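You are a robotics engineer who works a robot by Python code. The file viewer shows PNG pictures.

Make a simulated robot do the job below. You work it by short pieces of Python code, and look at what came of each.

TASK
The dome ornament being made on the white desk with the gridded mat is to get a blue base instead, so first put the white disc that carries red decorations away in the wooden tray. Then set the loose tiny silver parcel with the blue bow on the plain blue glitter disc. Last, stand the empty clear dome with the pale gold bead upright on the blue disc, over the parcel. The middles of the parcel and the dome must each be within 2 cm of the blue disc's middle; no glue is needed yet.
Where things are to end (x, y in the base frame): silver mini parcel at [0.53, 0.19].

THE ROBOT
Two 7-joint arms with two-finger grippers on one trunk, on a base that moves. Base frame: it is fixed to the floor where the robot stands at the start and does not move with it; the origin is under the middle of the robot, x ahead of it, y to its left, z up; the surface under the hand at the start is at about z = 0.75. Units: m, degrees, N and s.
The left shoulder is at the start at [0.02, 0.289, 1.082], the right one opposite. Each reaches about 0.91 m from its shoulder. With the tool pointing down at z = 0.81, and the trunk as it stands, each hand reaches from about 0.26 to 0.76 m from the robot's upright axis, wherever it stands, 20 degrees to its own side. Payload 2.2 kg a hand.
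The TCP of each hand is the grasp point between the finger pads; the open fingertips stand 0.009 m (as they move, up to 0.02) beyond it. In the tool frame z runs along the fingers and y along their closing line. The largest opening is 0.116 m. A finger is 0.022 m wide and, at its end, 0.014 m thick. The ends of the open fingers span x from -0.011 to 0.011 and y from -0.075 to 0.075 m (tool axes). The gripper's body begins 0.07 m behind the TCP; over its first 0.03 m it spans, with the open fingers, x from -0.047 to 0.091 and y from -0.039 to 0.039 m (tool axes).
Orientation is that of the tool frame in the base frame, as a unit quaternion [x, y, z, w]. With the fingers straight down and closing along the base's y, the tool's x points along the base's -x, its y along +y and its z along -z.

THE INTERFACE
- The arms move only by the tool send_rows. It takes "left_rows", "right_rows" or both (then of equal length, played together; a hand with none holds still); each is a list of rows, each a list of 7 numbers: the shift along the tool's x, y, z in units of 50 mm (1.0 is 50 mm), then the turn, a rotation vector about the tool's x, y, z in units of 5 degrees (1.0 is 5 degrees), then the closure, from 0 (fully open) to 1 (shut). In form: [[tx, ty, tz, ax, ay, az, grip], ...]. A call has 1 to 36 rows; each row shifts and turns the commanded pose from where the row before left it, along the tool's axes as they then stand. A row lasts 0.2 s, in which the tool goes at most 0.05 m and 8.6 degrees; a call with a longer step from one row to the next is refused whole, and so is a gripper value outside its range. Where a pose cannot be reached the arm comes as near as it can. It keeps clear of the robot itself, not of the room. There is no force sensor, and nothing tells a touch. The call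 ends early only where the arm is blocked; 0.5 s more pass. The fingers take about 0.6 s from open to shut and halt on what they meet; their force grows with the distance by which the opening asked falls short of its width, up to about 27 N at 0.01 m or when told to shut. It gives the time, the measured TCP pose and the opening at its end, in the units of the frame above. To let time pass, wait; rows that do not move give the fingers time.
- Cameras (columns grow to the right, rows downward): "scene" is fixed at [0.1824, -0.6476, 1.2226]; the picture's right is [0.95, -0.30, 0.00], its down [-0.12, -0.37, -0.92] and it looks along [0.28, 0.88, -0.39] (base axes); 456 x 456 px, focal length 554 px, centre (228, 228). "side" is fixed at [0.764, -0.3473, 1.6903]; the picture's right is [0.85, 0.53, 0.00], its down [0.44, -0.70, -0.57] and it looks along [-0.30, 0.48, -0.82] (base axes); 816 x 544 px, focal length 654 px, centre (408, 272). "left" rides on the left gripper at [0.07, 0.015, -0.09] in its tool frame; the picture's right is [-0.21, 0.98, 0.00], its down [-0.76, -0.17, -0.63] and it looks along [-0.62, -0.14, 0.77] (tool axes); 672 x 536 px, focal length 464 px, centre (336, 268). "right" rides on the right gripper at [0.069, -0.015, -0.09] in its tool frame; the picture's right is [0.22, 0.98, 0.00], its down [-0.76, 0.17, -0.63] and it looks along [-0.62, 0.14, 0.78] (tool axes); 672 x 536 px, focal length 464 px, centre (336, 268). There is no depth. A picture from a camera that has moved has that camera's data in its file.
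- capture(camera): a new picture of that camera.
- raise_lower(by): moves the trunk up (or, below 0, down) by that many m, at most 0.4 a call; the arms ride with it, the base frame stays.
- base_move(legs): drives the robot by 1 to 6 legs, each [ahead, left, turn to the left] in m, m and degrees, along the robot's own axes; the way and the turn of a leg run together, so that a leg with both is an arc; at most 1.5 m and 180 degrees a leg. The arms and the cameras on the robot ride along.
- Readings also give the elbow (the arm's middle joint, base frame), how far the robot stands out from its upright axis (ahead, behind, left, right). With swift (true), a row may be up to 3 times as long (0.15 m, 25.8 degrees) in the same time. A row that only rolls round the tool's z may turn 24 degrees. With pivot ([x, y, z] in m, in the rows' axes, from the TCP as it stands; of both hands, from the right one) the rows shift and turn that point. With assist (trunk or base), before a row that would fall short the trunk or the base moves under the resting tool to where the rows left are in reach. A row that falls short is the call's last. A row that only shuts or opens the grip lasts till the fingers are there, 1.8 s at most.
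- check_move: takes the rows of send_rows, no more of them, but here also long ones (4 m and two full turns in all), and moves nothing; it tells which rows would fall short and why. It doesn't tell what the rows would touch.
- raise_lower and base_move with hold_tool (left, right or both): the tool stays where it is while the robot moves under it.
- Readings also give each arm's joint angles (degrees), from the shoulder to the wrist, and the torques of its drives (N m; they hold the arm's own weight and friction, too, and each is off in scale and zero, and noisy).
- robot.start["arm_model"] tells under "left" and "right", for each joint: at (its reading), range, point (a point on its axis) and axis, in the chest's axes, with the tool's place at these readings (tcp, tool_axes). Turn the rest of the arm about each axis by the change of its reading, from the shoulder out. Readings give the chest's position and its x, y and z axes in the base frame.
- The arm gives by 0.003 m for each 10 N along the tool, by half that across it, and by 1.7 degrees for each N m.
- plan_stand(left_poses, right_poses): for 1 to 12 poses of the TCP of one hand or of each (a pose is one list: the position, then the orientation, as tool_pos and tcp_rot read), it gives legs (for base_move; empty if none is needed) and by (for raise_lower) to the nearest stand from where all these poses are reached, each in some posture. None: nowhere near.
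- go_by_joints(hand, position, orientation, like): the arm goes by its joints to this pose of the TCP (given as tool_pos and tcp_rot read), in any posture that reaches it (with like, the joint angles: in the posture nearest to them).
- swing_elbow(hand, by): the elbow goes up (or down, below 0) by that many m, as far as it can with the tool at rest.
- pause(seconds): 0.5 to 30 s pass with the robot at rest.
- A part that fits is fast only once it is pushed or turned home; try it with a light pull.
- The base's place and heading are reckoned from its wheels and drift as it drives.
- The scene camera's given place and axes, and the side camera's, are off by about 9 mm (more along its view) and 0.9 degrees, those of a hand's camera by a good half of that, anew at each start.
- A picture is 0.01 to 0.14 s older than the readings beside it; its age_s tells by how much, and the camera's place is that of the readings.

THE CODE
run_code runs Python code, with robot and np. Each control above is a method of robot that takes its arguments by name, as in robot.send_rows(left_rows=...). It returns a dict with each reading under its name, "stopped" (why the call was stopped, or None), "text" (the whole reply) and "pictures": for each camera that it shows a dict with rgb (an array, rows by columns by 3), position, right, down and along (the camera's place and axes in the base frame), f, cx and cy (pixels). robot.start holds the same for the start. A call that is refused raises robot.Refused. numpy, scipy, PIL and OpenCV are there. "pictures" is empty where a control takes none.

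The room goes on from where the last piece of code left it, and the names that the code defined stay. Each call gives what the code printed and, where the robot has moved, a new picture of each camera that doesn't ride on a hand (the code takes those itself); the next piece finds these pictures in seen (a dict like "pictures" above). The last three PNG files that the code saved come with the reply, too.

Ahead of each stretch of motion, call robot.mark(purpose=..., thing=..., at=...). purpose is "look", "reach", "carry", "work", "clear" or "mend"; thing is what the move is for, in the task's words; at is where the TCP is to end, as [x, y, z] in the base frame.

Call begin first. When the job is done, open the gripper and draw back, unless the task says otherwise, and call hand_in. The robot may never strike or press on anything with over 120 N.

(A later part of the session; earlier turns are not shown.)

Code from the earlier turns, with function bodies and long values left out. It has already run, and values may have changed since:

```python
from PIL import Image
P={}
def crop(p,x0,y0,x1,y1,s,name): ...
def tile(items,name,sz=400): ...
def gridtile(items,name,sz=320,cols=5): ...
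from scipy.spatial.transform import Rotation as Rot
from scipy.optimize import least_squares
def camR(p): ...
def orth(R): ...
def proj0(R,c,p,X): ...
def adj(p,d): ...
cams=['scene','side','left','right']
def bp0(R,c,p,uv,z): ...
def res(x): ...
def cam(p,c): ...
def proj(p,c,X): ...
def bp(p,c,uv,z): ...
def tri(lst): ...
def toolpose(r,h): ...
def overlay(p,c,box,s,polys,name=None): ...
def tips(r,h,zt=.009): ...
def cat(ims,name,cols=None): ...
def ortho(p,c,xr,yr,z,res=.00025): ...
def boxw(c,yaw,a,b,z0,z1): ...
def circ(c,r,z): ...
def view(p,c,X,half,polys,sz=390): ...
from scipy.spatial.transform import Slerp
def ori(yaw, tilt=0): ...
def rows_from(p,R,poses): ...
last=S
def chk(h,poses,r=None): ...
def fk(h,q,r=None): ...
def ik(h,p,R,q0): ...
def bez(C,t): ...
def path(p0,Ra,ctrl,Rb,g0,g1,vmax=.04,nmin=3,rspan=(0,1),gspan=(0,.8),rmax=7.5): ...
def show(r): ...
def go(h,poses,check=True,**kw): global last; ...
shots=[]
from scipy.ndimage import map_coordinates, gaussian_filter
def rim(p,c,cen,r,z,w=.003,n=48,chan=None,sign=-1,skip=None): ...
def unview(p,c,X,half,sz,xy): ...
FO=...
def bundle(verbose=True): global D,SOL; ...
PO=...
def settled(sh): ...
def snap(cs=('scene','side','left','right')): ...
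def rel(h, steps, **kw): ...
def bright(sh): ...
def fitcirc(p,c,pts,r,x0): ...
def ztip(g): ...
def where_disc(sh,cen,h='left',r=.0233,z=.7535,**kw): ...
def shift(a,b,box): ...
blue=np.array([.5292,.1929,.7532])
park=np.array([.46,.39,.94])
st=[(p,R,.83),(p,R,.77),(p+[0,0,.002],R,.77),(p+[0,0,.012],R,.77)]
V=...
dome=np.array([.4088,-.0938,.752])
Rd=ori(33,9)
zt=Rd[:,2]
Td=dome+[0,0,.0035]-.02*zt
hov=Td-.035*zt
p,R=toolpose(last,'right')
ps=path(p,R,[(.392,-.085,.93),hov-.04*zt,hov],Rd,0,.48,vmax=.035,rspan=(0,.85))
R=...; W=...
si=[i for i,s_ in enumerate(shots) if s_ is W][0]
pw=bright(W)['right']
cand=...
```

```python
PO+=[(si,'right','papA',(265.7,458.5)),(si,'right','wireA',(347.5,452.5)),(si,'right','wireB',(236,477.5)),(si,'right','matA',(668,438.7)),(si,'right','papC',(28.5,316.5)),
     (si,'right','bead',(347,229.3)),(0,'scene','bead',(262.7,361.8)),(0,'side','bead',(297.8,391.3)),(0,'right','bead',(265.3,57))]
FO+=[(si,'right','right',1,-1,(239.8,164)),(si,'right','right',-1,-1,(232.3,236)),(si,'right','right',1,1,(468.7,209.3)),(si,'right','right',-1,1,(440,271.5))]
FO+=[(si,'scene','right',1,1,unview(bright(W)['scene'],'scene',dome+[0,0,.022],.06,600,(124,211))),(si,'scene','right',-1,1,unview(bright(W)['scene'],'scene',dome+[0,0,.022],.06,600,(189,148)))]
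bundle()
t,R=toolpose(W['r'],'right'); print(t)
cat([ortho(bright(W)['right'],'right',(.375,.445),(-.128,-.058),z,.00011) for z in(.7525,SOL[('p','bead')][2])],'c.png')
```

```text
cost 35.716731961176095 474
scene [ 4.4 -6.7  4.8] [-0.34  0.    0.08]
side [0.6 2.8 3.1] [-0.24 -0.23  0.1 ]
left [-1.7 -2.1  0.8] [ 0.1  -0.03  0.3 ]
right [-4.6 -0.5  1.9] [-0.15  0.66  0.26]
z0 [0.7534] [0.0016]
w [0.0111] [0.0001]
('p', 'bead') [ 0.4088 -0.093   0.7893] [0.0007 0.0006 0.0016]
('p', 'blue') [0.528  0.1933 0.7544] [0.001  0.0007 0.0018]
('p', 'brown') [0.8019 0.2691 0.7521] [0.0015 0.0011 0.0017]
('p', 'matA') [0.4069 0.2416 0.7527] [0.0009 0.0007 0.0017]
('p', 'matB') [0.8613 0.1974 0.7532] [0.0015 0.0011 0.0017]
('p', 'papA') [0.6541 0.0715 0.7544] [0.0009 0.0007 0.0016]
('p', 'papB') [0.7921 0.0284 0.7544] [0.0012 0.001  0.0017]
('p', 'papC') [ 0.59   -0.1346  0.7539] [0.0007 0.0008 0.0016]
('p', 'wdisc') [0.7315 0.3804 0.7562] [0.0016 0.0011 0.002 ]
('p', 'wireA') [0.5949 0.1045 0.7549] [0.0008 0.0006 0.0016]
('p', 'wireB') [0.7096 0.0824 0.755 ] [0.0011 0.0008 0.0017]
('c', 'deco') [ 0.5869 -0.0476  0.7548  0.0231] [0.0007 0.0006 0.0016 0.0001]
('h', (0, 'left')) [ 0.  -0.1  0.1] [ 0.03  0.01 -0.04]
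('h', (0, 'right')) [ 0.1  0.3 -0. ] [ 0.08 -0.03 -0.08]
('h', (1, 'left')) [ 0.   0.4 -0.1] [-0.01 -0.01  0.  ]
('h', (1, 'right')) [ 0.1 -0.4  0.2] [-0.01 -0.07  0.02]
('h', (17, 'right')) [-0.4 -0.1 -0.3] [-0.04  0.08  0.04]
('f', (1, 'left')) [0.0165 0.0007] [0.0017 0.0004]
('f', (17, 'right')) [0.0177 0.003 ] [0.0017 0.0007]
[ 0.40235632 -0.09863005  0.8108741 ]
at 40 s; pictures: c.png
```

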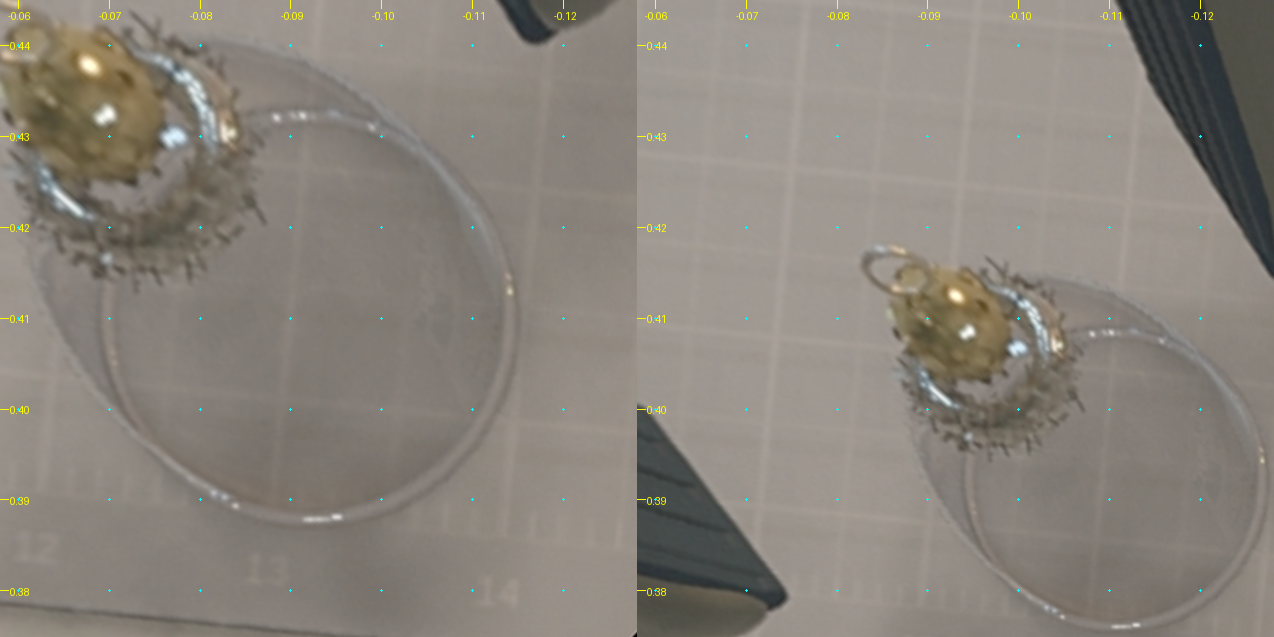

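```python
Td=np.array([.4089,-.0931,.7571])-.0197*Rd[:,2]; d=Td-t; print(Td,d)
if rel('right',[(d*[.35,.35,.2],Rd,.48),(d*[.65,.65,.48],Rd,.48),(d*[.87,.87,.73],Rd,.48),(d*[.97,.97,.9],Rd,.48),(d,Rd,.48)]):
    X1=snap(); t,R=toolpose(X1['r'],'right'); print(t,t+.0197*R[:,2],last['right_joint torques'])
    dome=np.array([.4089,-.0931,.7534])
    overlay(bright(X1)['right'],'right',(130,60,560,380),3,tips(X1['r'],'right',.0177)+[circ(dome,.0227,.754)],'r.png')
    cat([view(bright(X1)[c],c,dome+[0,0,.018],.06,[],600) for c in('scene','side')],'a.png')
```

```text
[ 0.40631542 -0.09477845  0.77655746] [ 0.0039591   0.00385161 -0.03431664]
stopped None t 41.1
left [0.4586 0.3889 0.939 ] z [ 0.009  0.004 -1.   ] y [0.347 0.938 0.007] gap 0.1132 [151.8, 34.7, 11.4, 110.8, -47.5, -52.8, 6.4]
right [ 0.406  -0.0943  0.7755] z [ 0.13   0.088 -0.988] y [-0.546  0.838  0.003] gap 0.0589 [134.1, -15.0, 20.3, 119.7, -40.8, -4.6, 31.8]
chest [0.004, 0.0023, 1.0805] base [0.0012, -0.0011, -0.2]
[ 0.40528989 -0.09516746  0.77691036] [ 0.40786903 -0.09331701  0.75746778] [17.34, 5.03, -1.11, -1.69, 0.09, 0.28, 0.09]
at 41 s; pictures: scene, side, r.png, a.png
```

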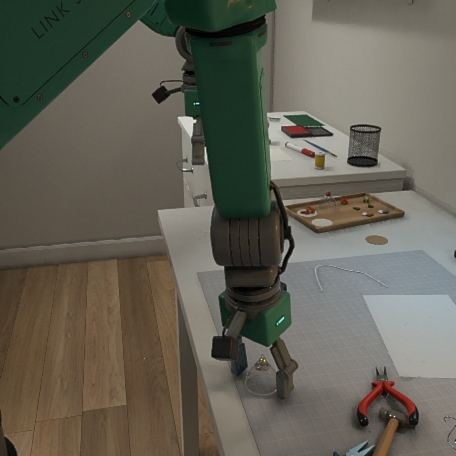

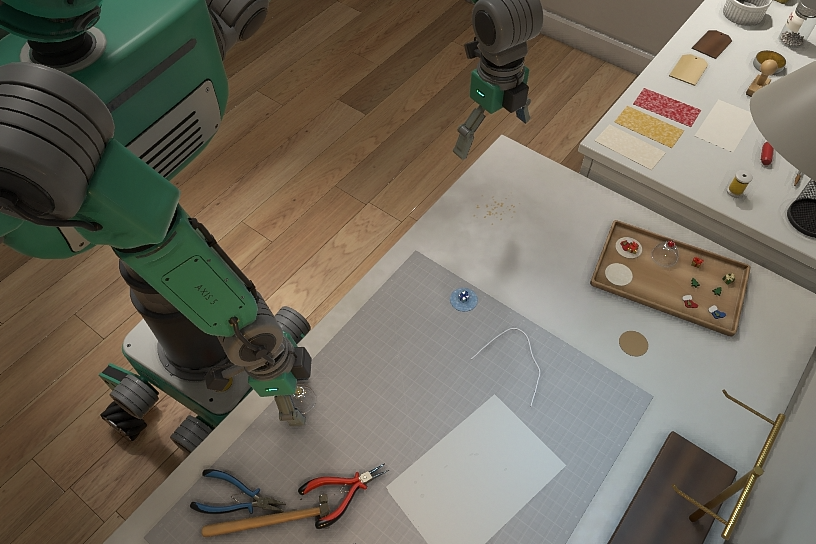

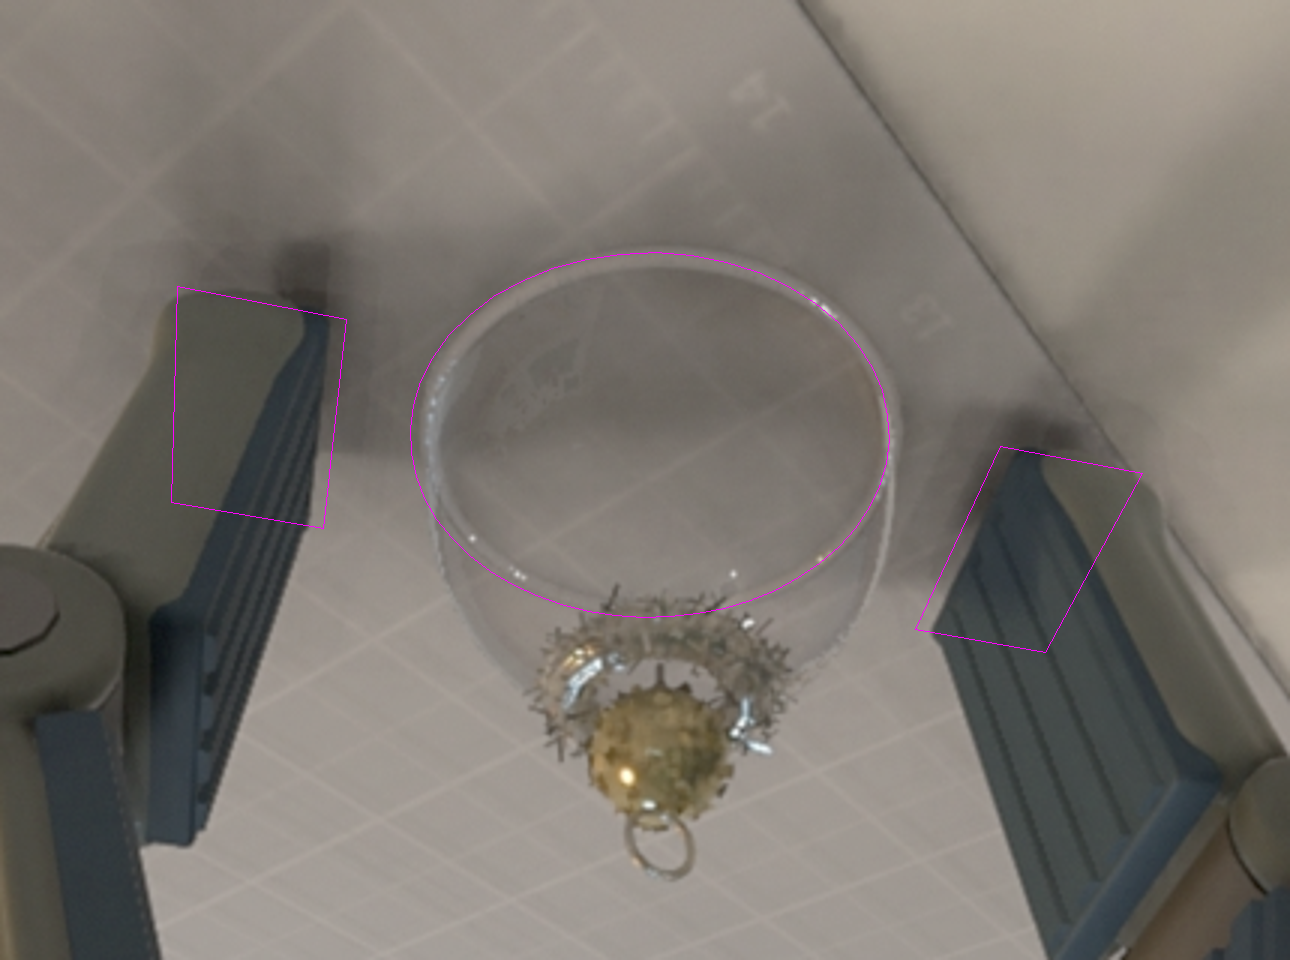

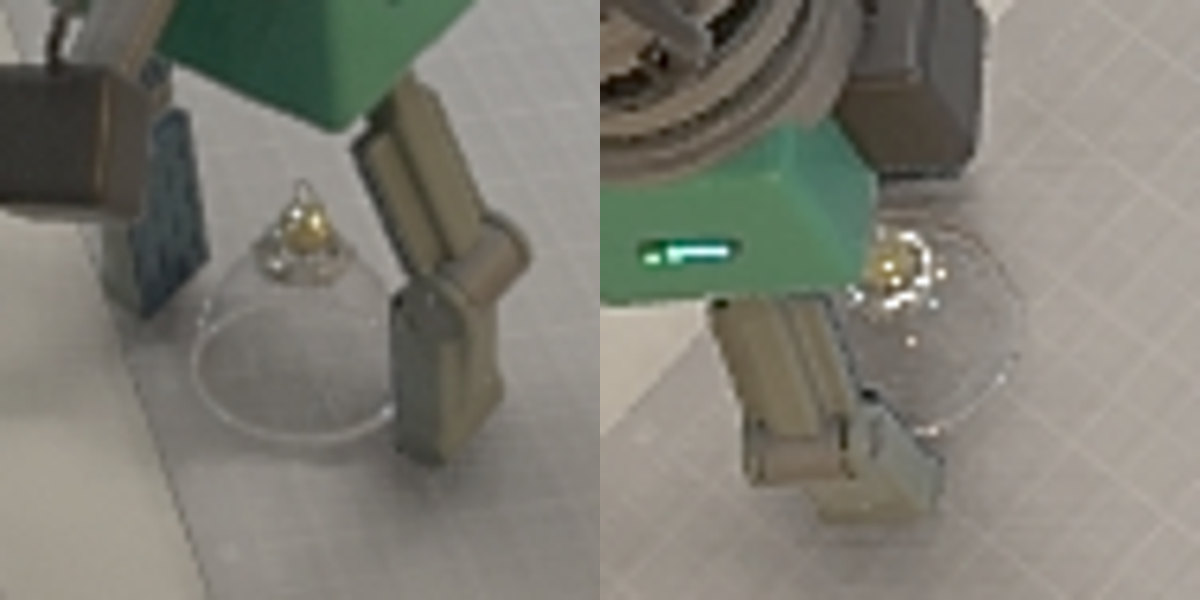

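```python
d=np.array([.0002,.0008,0]); p,R=toolpose(last,'right')
if rel('right',[(d,R,.54),(d,R,.59),(d,R,.63),(d,R,.665),(d,R,.665)]):
    X2=snap(); t,R=toolpose(X2['r'],'right'); print(t,t+.0197*R[:,2],last['right_joint torques'])
    overlay(bright(X2)['right'],'right',(130,60,560,380),3,[circ(dome,.0227,.754)],'r.png')
    cat([view(bright(X2)[c],c,dome+[0,0,.018],.06,[],600) for c in('scene','side')],'a.png')
```

```text
stopped None t 43.3
left [0.4585 0.3889 0.9391] z [ 0.009  0.004 -1.   ] y [0.347 0.938 0.007] gap 0.1132 [151.8, 34.7, 11.4, 110.8, -47.5, -52.8, 6.4]
right [ 0.4055 -0.0944  0.7757] z [ 0.133  0.079 -0.988] y [-0.542  0.84  -0.006] gap 0.04 [134.3, -15.8, 20.3, 119.6, -40.4, -4.6, 32.2]
chest [0.0039, 0.0023, 1.0805] base [0.0012, -0.0011, -0.2]
[ 0.40570524 -0.09414797  0.77493944] [ 0.40839351 -0.0924733   0.7554957 ] [16.87, 5.44, -1.23, -1.71, 0.02, 0.17, 0.05]
at 43 s; pictures: scene, side, r.png, a.png
```

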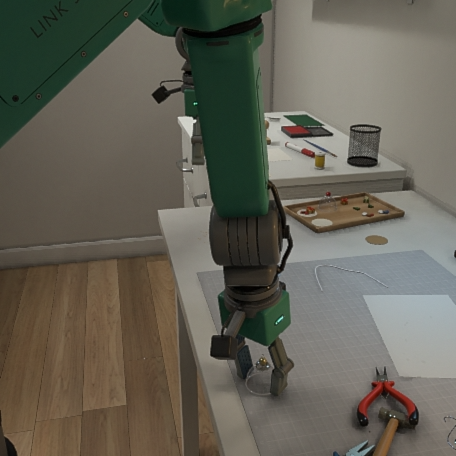

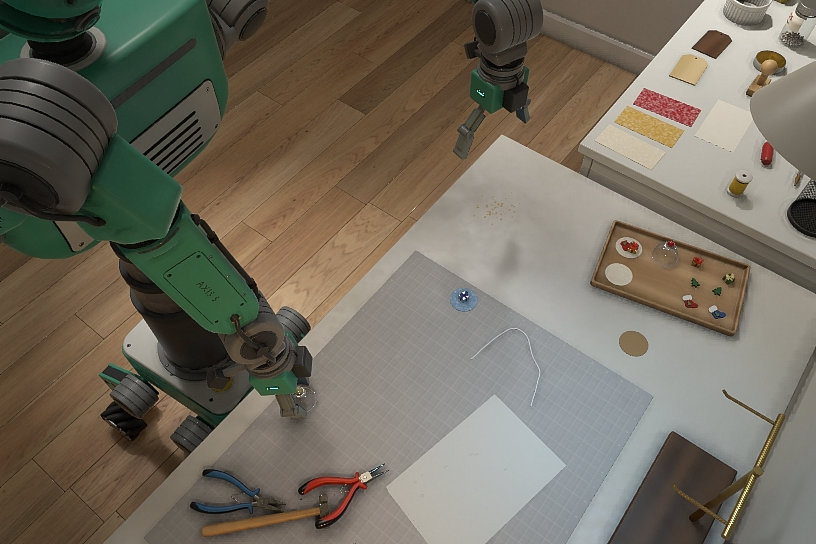

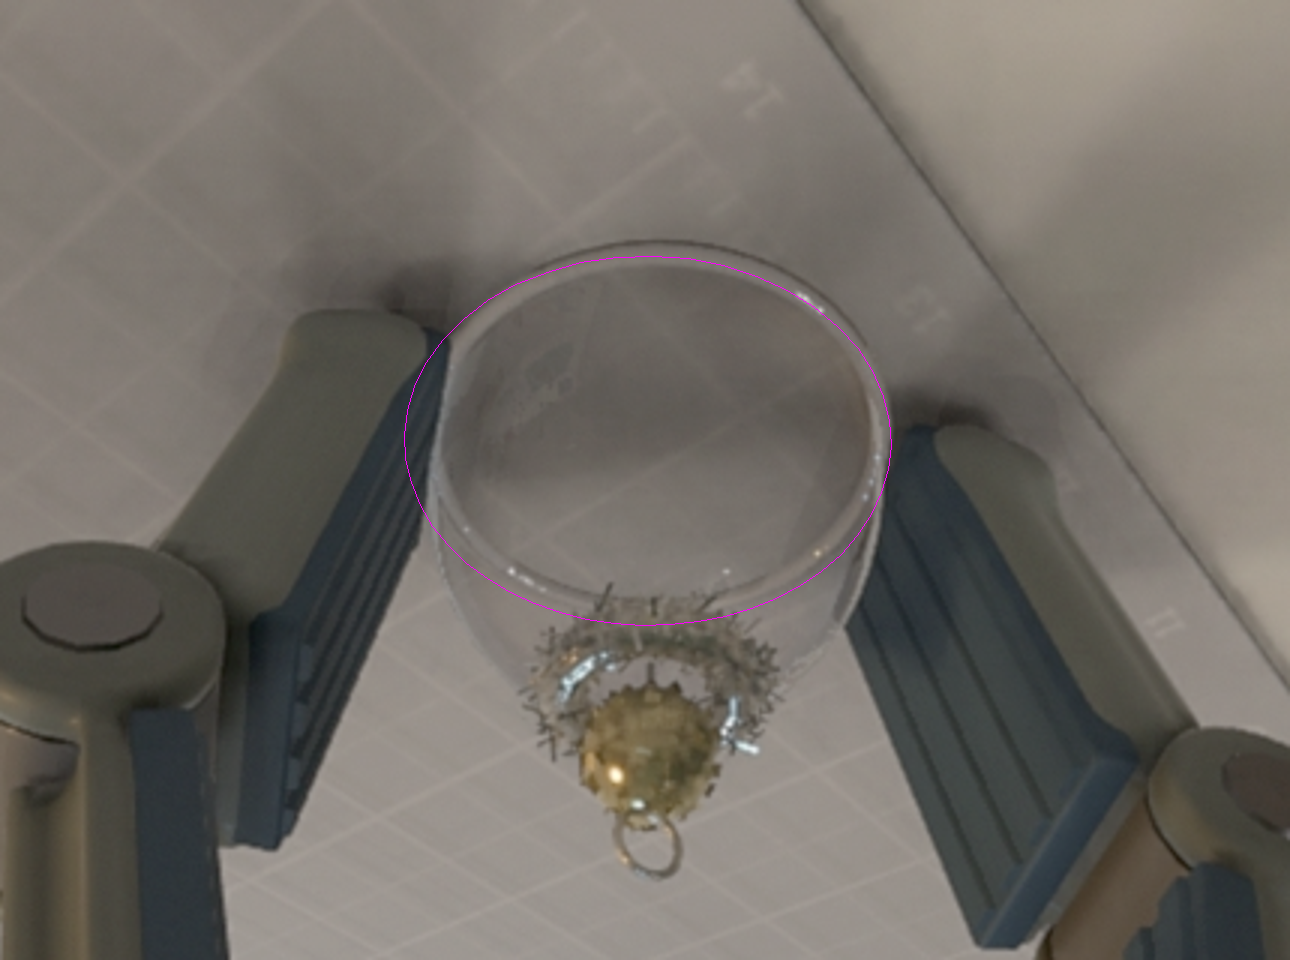

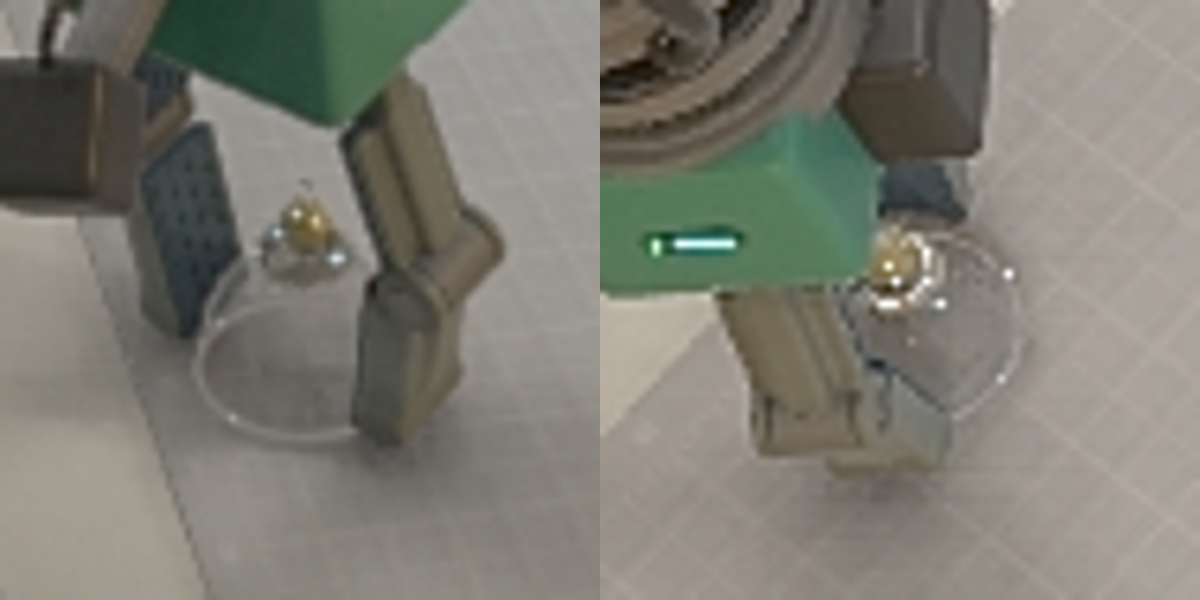

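```python
cs=[]
for c in('left','side','scene'):
    pts=rim(X2[c] if c=='left' else V[c],c,(.530,.196),.0231,.7545,w=.004,n=90,chan=lambda a:a[...,2]-a[...,0]); pp=X2[c] if c=='left' else V[c]
    X=np.array([bp(pp,c,u,.7545)[:2] for u in pts])
    s=least_squares(lambda a:(np.linalg.norm(X-a[:2],axis=1)-a[2])/.0003,[.53,.196,.0231],loss='cauchy',x_scale=.001); print(c,s.x); cs.append(s.x[:2])
blue=np.r_[np.mean(cs,0),.7547]; print(blue)
robot.mark(purpose='carry',thing='clear dome with pale gold bead',at=[float(blue[0]-.002),float(blue[1]-.002),.777])
p,R=toolpose(last,'right')
ps=path(p,R,[p+[0,0,.014],p+[.002,.004,.02]],R,.665,.665,vmax=.009,nmin=3)
if go('right',ps):
    X3=snap(); t,R=toolpose(X3['r'],'right'); print(t,shift(X2['right'],X3['right'],(325,288,368,335)))
    cat([Image.fromarray(bright(sh)['right']['rgb']).crop((220,110,470,370)).resize((750,780),Image.BICUBIC) for sh in(X2,X3)],'r.png')
    cat([view(bright(X3)[c],c,dome+[0,0,.03],.06,[],600) for c in('scene','side')],'a.png')
```

```text
left [0.53060366 0.19786159 0.02325615]
side [0.53013662 0.19622011 0.02318965]
scene [0.52991067 0.19554385 0.02324278]
[0.53021698 0.19654185 0.7547    ]
stopped None t 44.4
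left [0.4586 0.3889 0.939 ] z [ 0.009  0.004 -1.   ] y [0.347 0.938 0.007] gap 0.1132 [151.8, 34.7, 11.4, 110.8, -47.5, -52.8, 6.4]
right [ 0.4078 -0.0915  0.7965] z [ 0.133  0.079 -0.988] y [-0.542  0.84  -0.006] gap 0.04 [136.6, -13.4, 22.6, 119.8, -40.1, -8.1, 31.4]
chest [0.0039, 0.0023, 1.0805] base [0.0012, -0.0011, -0.2]
[ 0.40855216 -0.09016392  0.79716004] (array([-0.21,  0.06]), 0.974)
at 44 s; pictures: scene, side, r.png, a.png
```

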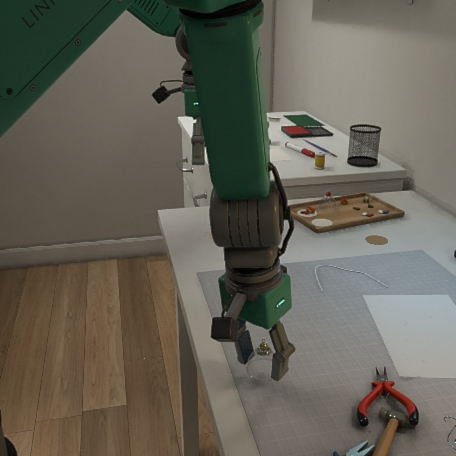

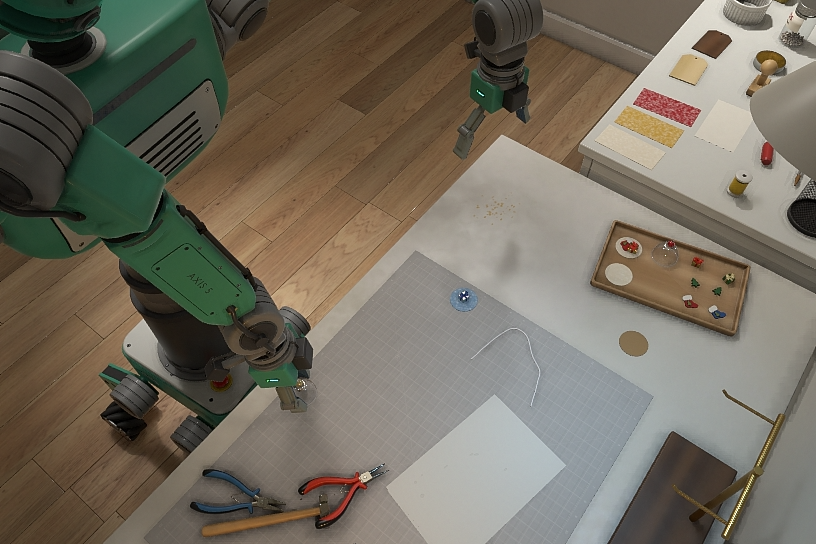

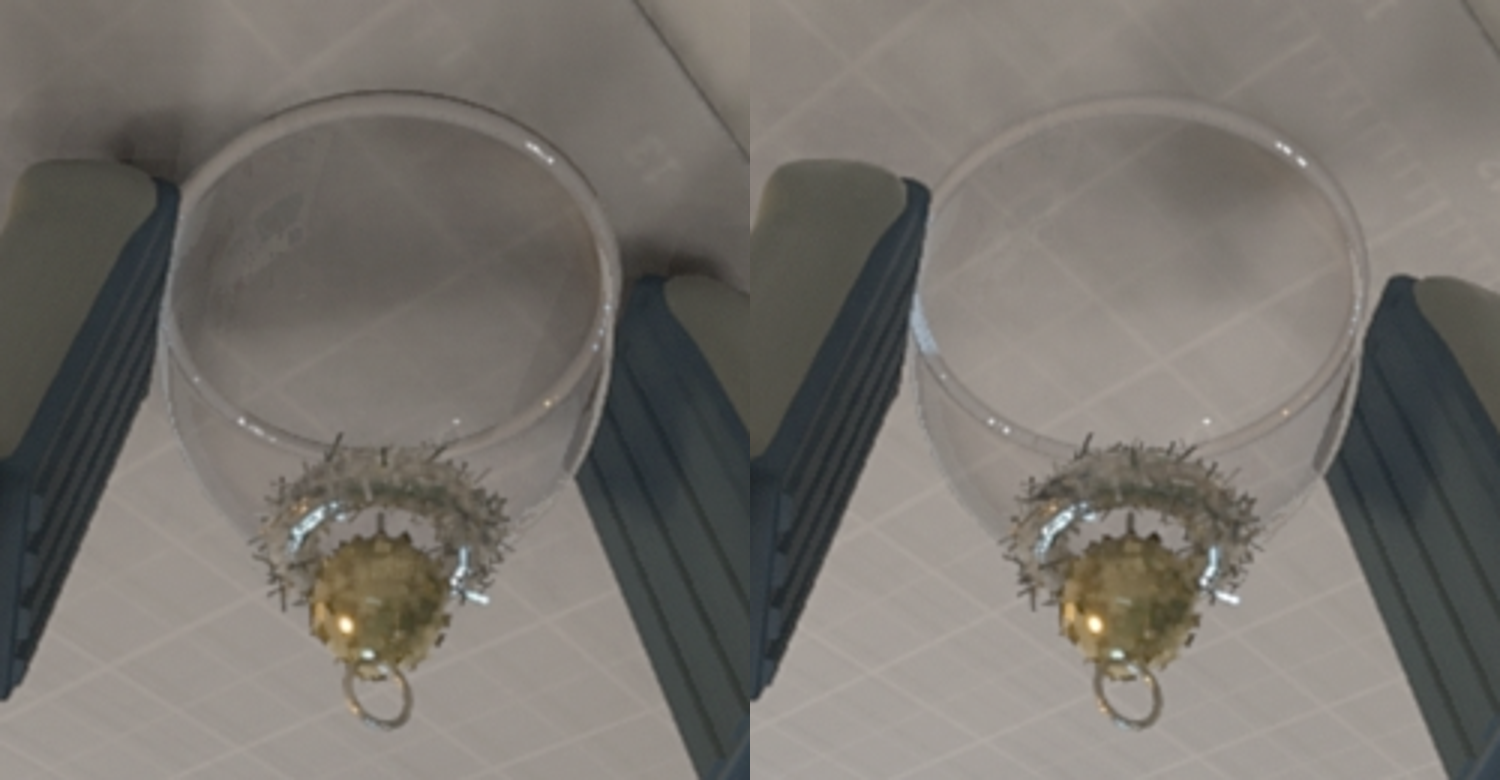

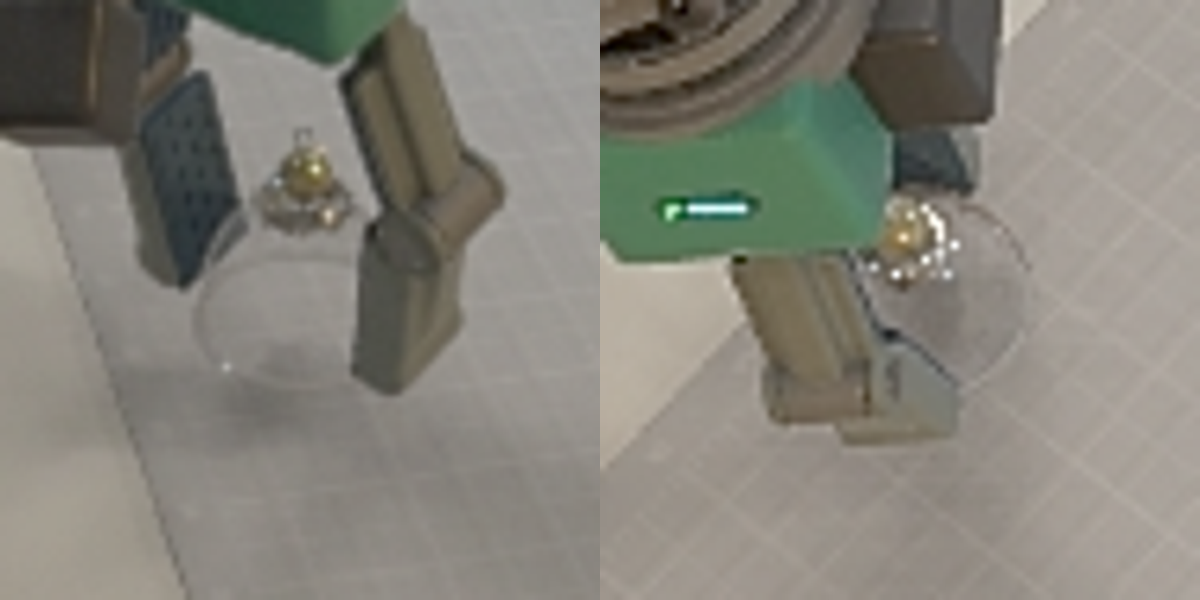

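```python
def ridge(p,c,cen,r,z,w=.0025,n=120):
    g=gaussian_filter(p['rgb'].astype(float).mean(2),.5); out=[]
    for t_ in np.linspace(0,2*np.pi,n,endpoint=False):
        rs=np.linspace(r-w,r+w,61); X=np.stack([cen[0]+rs*np.cos(t_),cen[1]+rs*np.sin(t_),0*rs+z],-1); uv=proj(p,c,X)
        v=map_coordinates(g,[uv[:,1]-.5,uv[:,0]-.5],order=3); d2=-gaussian_filter(v,6,order=2,mode='nearest'); i=np.argmax(d2)
        if 6<i<54: out.append(uv[i])
    return np.array(out)
pts=ridge(W['right'],'right',dome,.022,.754); X=np.array([bp(W['right'],'right',u,.754)[:2] for u in pts])
s=least_squares(lambda a:(np.linalg.norm(X-a[:2],axis=1)-a[2])/.0002,[*dome[:2],.022],loss='cauchy',x_scale=.001); print(s.x); rr=s.x[2]
for sh in(X1,X2):
    pts=ridge(sh['right'],'right',dome[:2]+[-.0005,0],rr,.753); qd,n,m=fitcirc(sh['right'],'right',pts,rr,[*dome[:2],.753]); t2,R2=toolpose(sh['r'],'right'); print(qd,n,m,R2.T@(qd-t2))
domeT=R2.T@(qd-t2); domeN=R2.T@np.array([0,0,1.])
overlay(bright(X2)['right'],'right',(220,110,470,370),3,[circ(qd,rr,qd[2])],'b.png')
Rq=Rot.from_euler('z',9,degrees=True).as_matrix()@R2
Tq=np.array([blue[0],blue[1],.7547+.0006])-Rq@domeT; print(Tq)
p,R=toolpose(last,'right'); hov=Tq+[0,0,.027]
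ps=path(p,R,[p+[.01,.025,.03],hov+[-.03,-.06,.025],hov],Rq,.665,.665,vmax=.035,rspan=(0,.9)); print(len(ps),[round(float(a[0][2]),3) for a in ps])
tx=chk('right',ps+[(Tq,Rq,.665),(Tq+[.003,.003,-.002],Rq,.665)]); print(tx)
if 'every row' in tx and go('right',ps):
    Y=snap(); t,R=toolpose(Y['r'],'right'); dk=t+R@domeT; print(t,dk,R@domeN,shift(X2['right'],Y['right'],(325,288,368,335)))
    qb,tip=where_disc(Y,blue,h='right',r=.0232,z=.7547,chan=lambda a:a[...,2]-a[...,0]); print('disc-dome',qb-dk)
    overlay(bright(Y)['right'],'right',(200,40,490,370),3,[circ(dk,rr,dk[2]),circ(qb,.0232,qb[2])],'r.png')
    cat([view(bright(Y)[c],c,blue+[0,0,.025],.06,[circ(dk,rr,dk[2])],520) for c in('scene','side','left')],'a.png')
```

```text
[ 0.40938465 -0.09261628  0.02183461]
[ 0.40786557 -0.09267276  0.75413603] 94 116 [0.00019216 0.00051744 0.02304828]
[ 0.40934354 -0.09159262  0.75091249] 54 109 [-0.0005221   0.00023769  0.0244281 ]
[0.52702322 0.19344881 0.77932695]
12 [0.803, 0.81, 0.815, 0.819, 0.822, 0.822, 0.822, 0.82, 0.817, 0.813, 0.809, 0.806]
every row is in reach
stopped None t 48.3
left [0.4599 0.3895 0.9406] z [ 0.007  0.003 -1.   ] y [0.344 0.939 0.005] gap 0.1132 [151.6, 35.2, 12.2, 110.9, -48.2, -53.5, 7.2]
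right [0.5275 0.1943 0.8075] z [ 0.119  0.114 -0.986] y [-0.669  0.743  0.005] gap 0.04 [94.9, -22.7, 66.0, 48.4, -73.1, -65.2, 26.7]
chest [0.0042, 0.0049, 1.0816] base [0.0012, -0.0011, -0.2]
[0.5264785  0.19580402 0.80916101] [0.5296273  0.19918758 0.7851673 ] [ 0.00138075 -0.01159328  0.99993184] (array([-0.2 ,  0.73]), 0.731)
disc [0.5276 0.1966 0.7551] 114 120 tip [0.5285 0.1978 0.7925] tip-disc [0.0009 0.0012 0.0374]
disc-dome [-0.00201654 -0.00260101 -0.03009184]
at 48 s; pictures: scene, side, b.png, r.png, a.png
```

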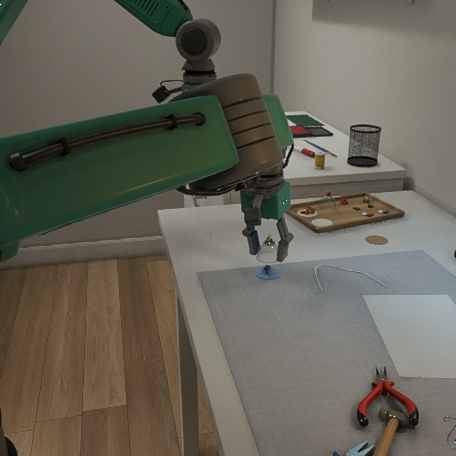

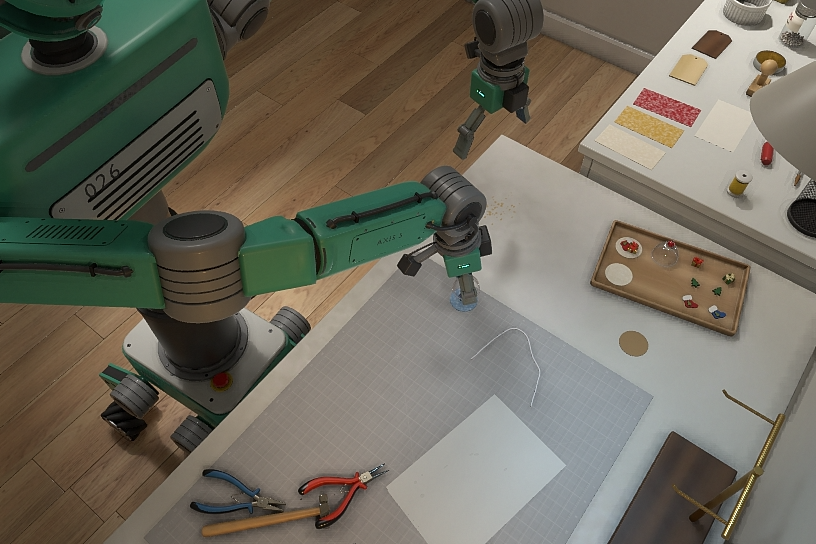

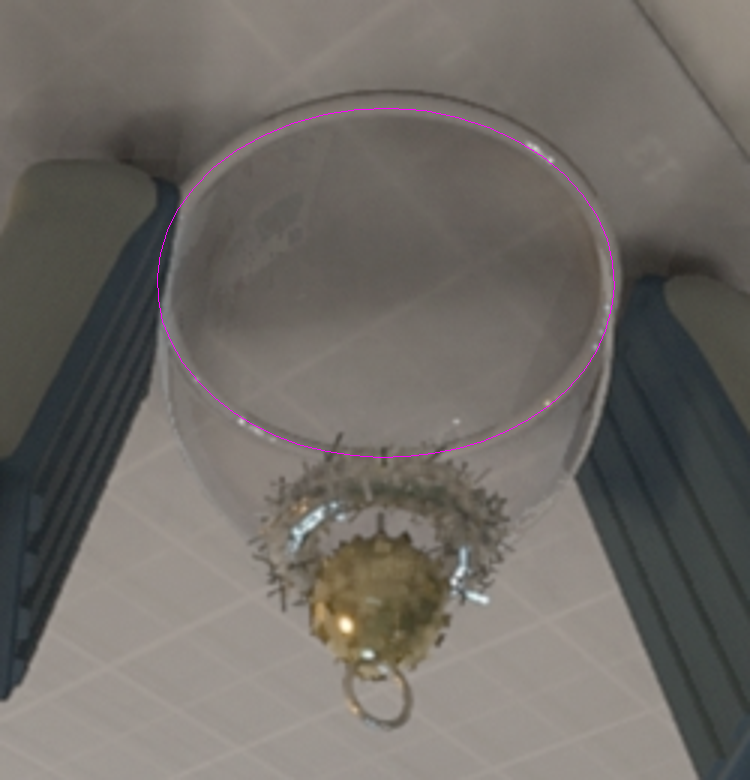

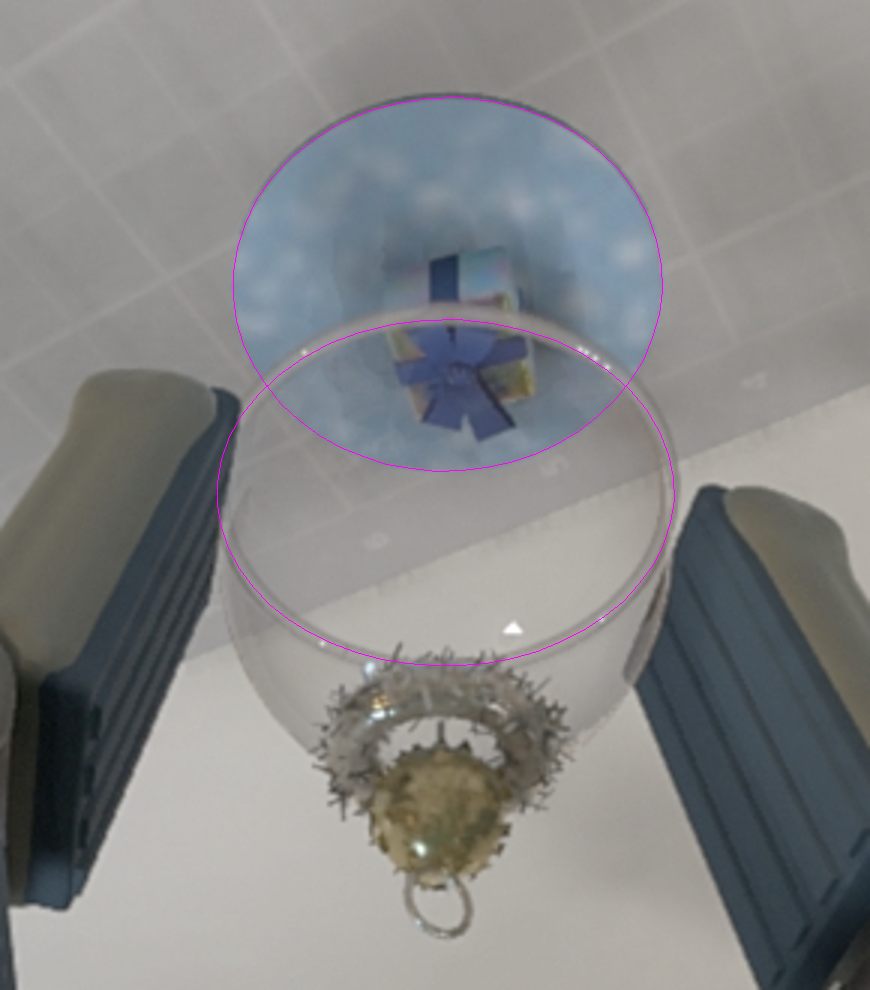

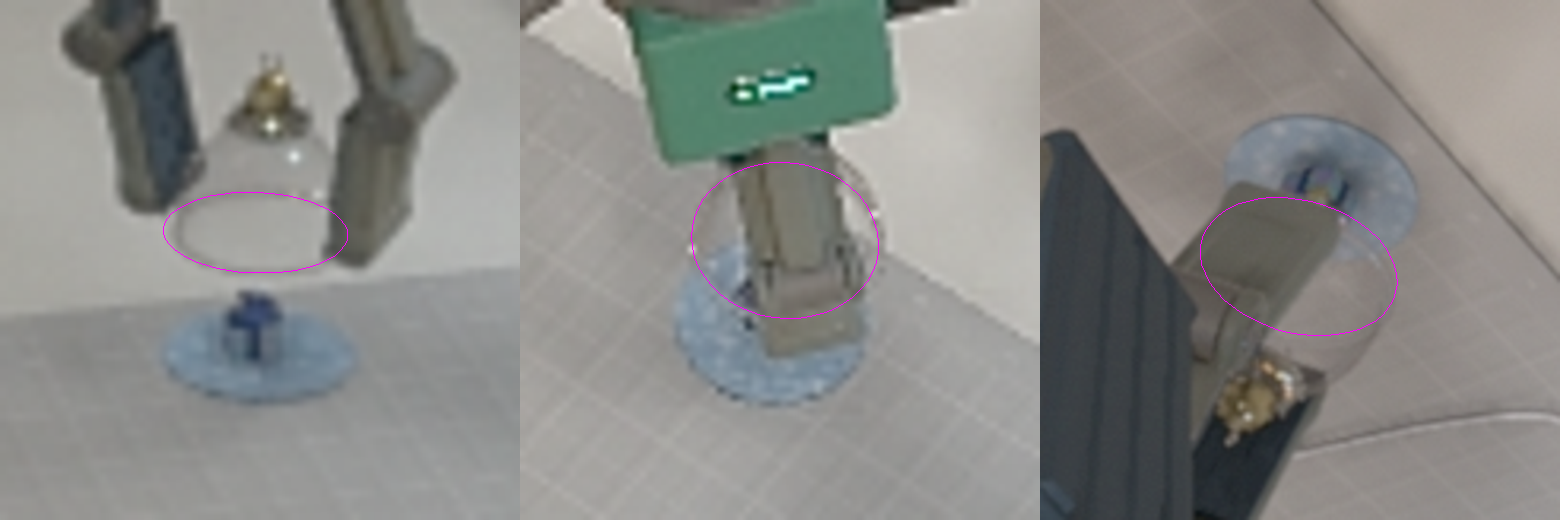

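```python
for sh in(X3,Y):
    t2,R2_=toolpose(sh['r'],'right'); c0=t2+R2_@np.array([.0002,0,.023])
    pts=ridge(sh['right'],'right',c0,rr,c0[2],w=.0018); qd,n,m=fitcirc(sh['right'],'right',pts,rr,c0); print(n,m,R2_.T@(qd-t2))
domeT=np.array([.0002,0.0001,.0231])
t,R=toolpose(Y['r'],'right'); Tq=qb+[0,0,.0007]-Rq@domeT; d=Tq+[0,0,.0035]-t; print(d)
sl=Slerp([0,1],Rot.from_matrix([R,Rq]))
if rel('right',[(d*[.6,.6,.18],sl(.6).as_matrix(),.665),(d*[1,1,.45],Rq,.665),(d*[1,1,.72],Rq,.665),(d*[1,1,.9],Rq,.665),(d,Rq,.665)]):
    Z=snap(); t,R=toolpose(Z['r'],'right'); dk=t+R@domeT; print(t,dk,R@domeN,shift(Y['right'],Z['right'],(325,288,368,335)))
    qb2,tip=where_disc(Z,qb,h='right',r=.0232,z=qb[2],chan=lambda a:a[...,2]-a[...,0]); print('disc-dome',qb2-dk)
    cat([overlay(bright(Z)['right'],'right',(220,100,470,370),3,pl) for pl in([],[circ(dk,rr,dk[2]),circ(qb2,.0232,qb2[2])])],'r.png')
    cat([view(bright(Z)[c],c,blue+[0,0,.015],.045,[],520) for c in('scene','side','left')],'a.png')
```

```text
42 102 [-0.0004135   0.00023629  0.02439931]
44 97 [-0.0003343   0.00026511  0.02422126]
[-0.00146016 -0.00159324 -0.02705366]
stopped None t 50.1
left [0.4595 0.39   0.9382] z [ 0.004  0.001 -1.   ] y [0.347 0.938 0.003] gap 0.1132 [151.6, 35.3, 12.2, 110.9, -48.3, -53.5, 7.1]
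right [0.5268 0.1932 0.7799] z [ 0.124  0.1   -0.987] y [-0.662  0.749 -0.007] gap 0.04 [91.0, -22.9, 66.9, 47.4, -78.0, -65.2, 28.0]
chest [0.0042, 0.0038, 1.0813] base [0.0012, -0.0011, -0.2]
[0.52662709 0.19369774 0.78037813] [0.52938059 0.19605739 0.75756344] [-6.49364952e-03  8.78816063e-05  9.99978912e-01] (array([-0.03, -0.12]), 0.975)
disc [0.5296 0.1953 0.7545] 74 108 tip [0.5288 0.1955 0.7637] tip-disc [-0.0008  0.0002  0.0093]
disc-dome [ 0.0002567  -0.0007868  -0.00310909]
at 50 s; pictures: scene, side, r.png, a.png
```

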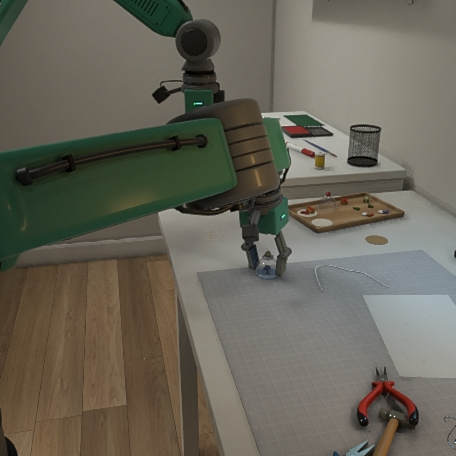

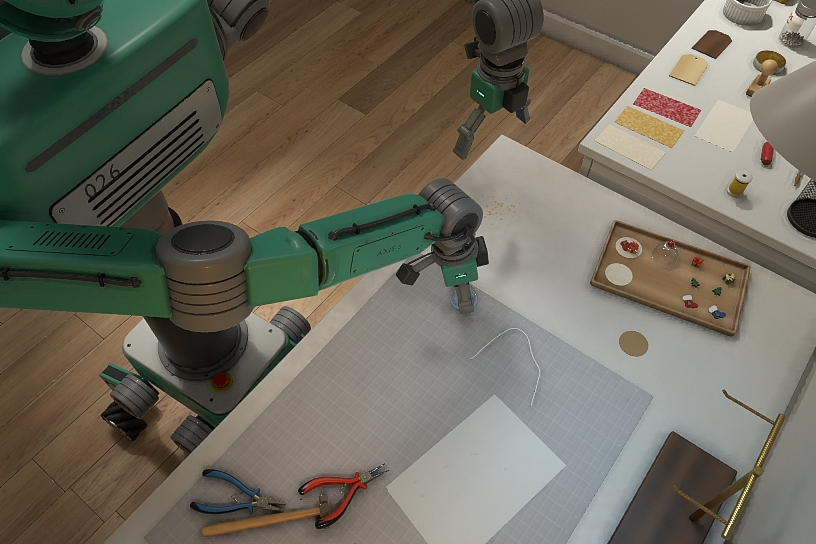

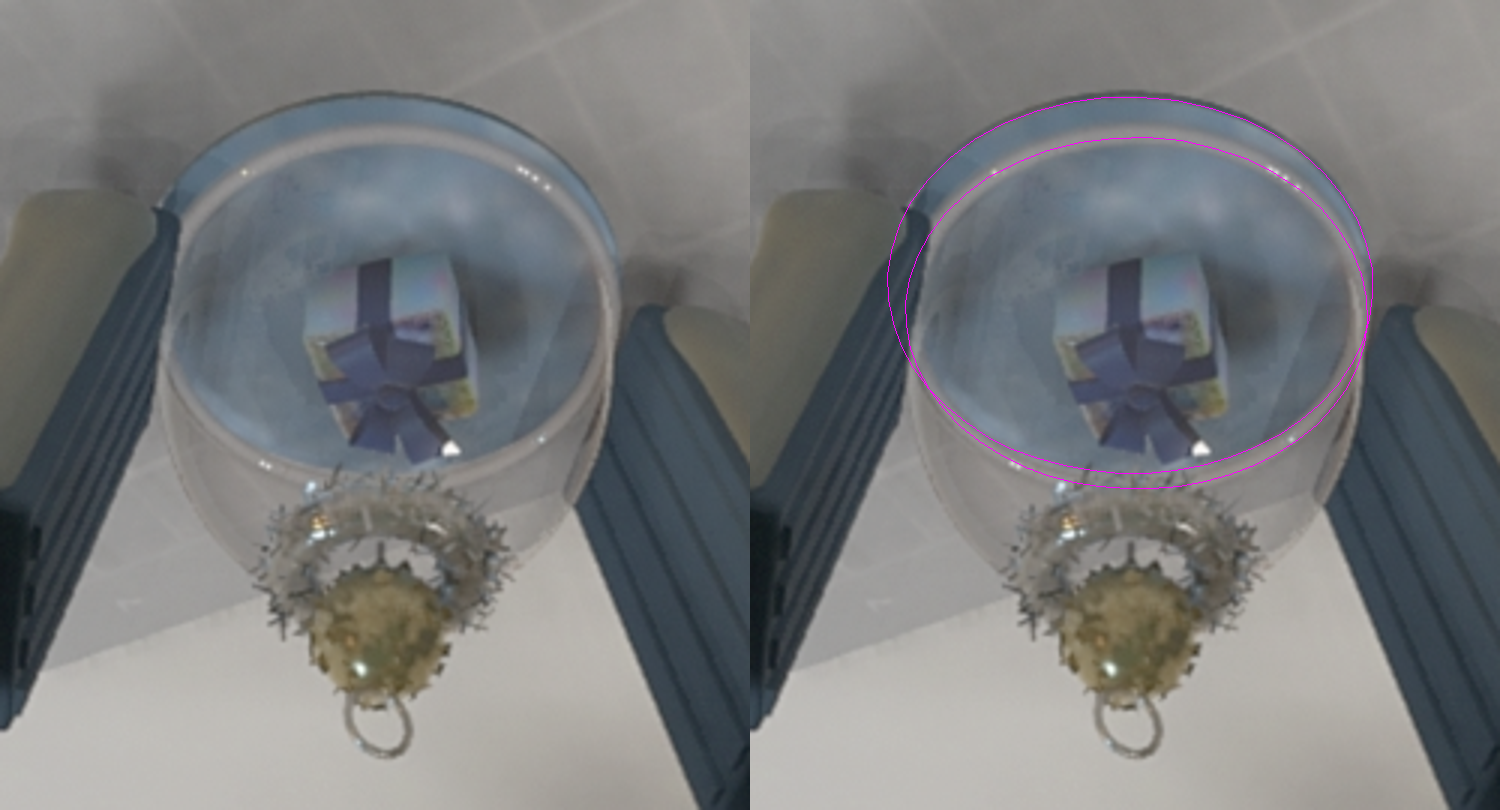

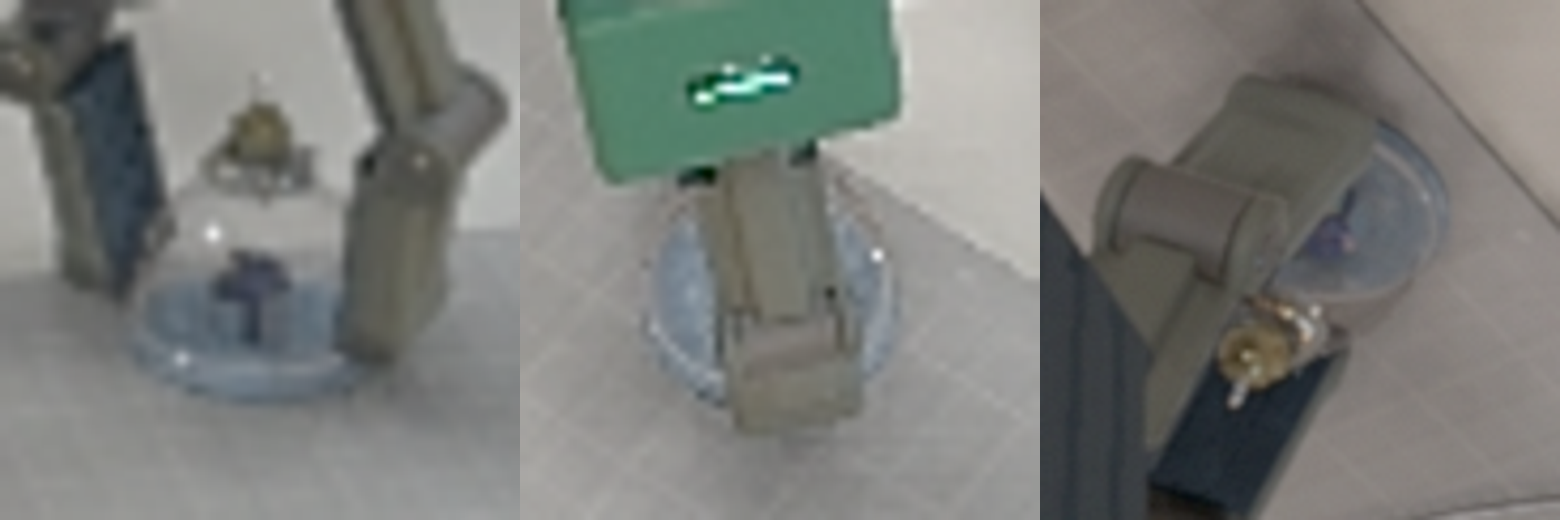

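```python
d=np.array([0,-.0008,-.0028]); p,R=toolpose(last,'right')
if rel('right',[(d*[.7,.7,.55],R,.665),(d,R,.665)]):
    Z2=snap(); t,R=toolpose(Z2['r'],'right'); dk=t+R@domeT; print(t,dk,shift(Z['right'],Z2['right'],(325,288,368,335)),last['right_joint torques'],Z['raw']['right_joint torques'])
    cat([overlay(bright(sh)['right'],'right',(220,100,470,370),3,[]) for sh in(Z,Z2)],'r.png')
    cat([view(bright(Z2)[c],c,blue+[0,0,.015],.045,[],520) for c in('scene','side','left')],'a.png')
```

```text
stopped None t 50.7
left [0.4595 0.3899 0.9382] z [ 0.005  0.003 -1.   ] y [0.347 0.938 0.005] gap 0.1132 [151.6, 35.3, 12.2, 110.9, -48.2, -53.5, 7.1]
right [0.525  0.1935 0.7782] z [ 0.124  0.1   -0.987] y [-0.662  0.749 -0.007] gap 0.04 [91.0, -22.6, 66.7, 48.0, -78.1, -64.9, 28.4]
chest [0.0042, 0.0037, 1.0813] base [0.0012, -0.0011, -0.2]
[0.52481658 0.19476035 0.77775708] [0.52752905 0.1971448  0.75494005] (array([-0.06, -0.04]), 0.994) [21.28, -0.05, 4.34, -1.48, -0.01, 0.22, 0.0] [22.01, 0.91, 4.49, -1.27, -0.13, 0.27, 0.02]
at 51 s; pictures: scene, side, r.png, a.png
```

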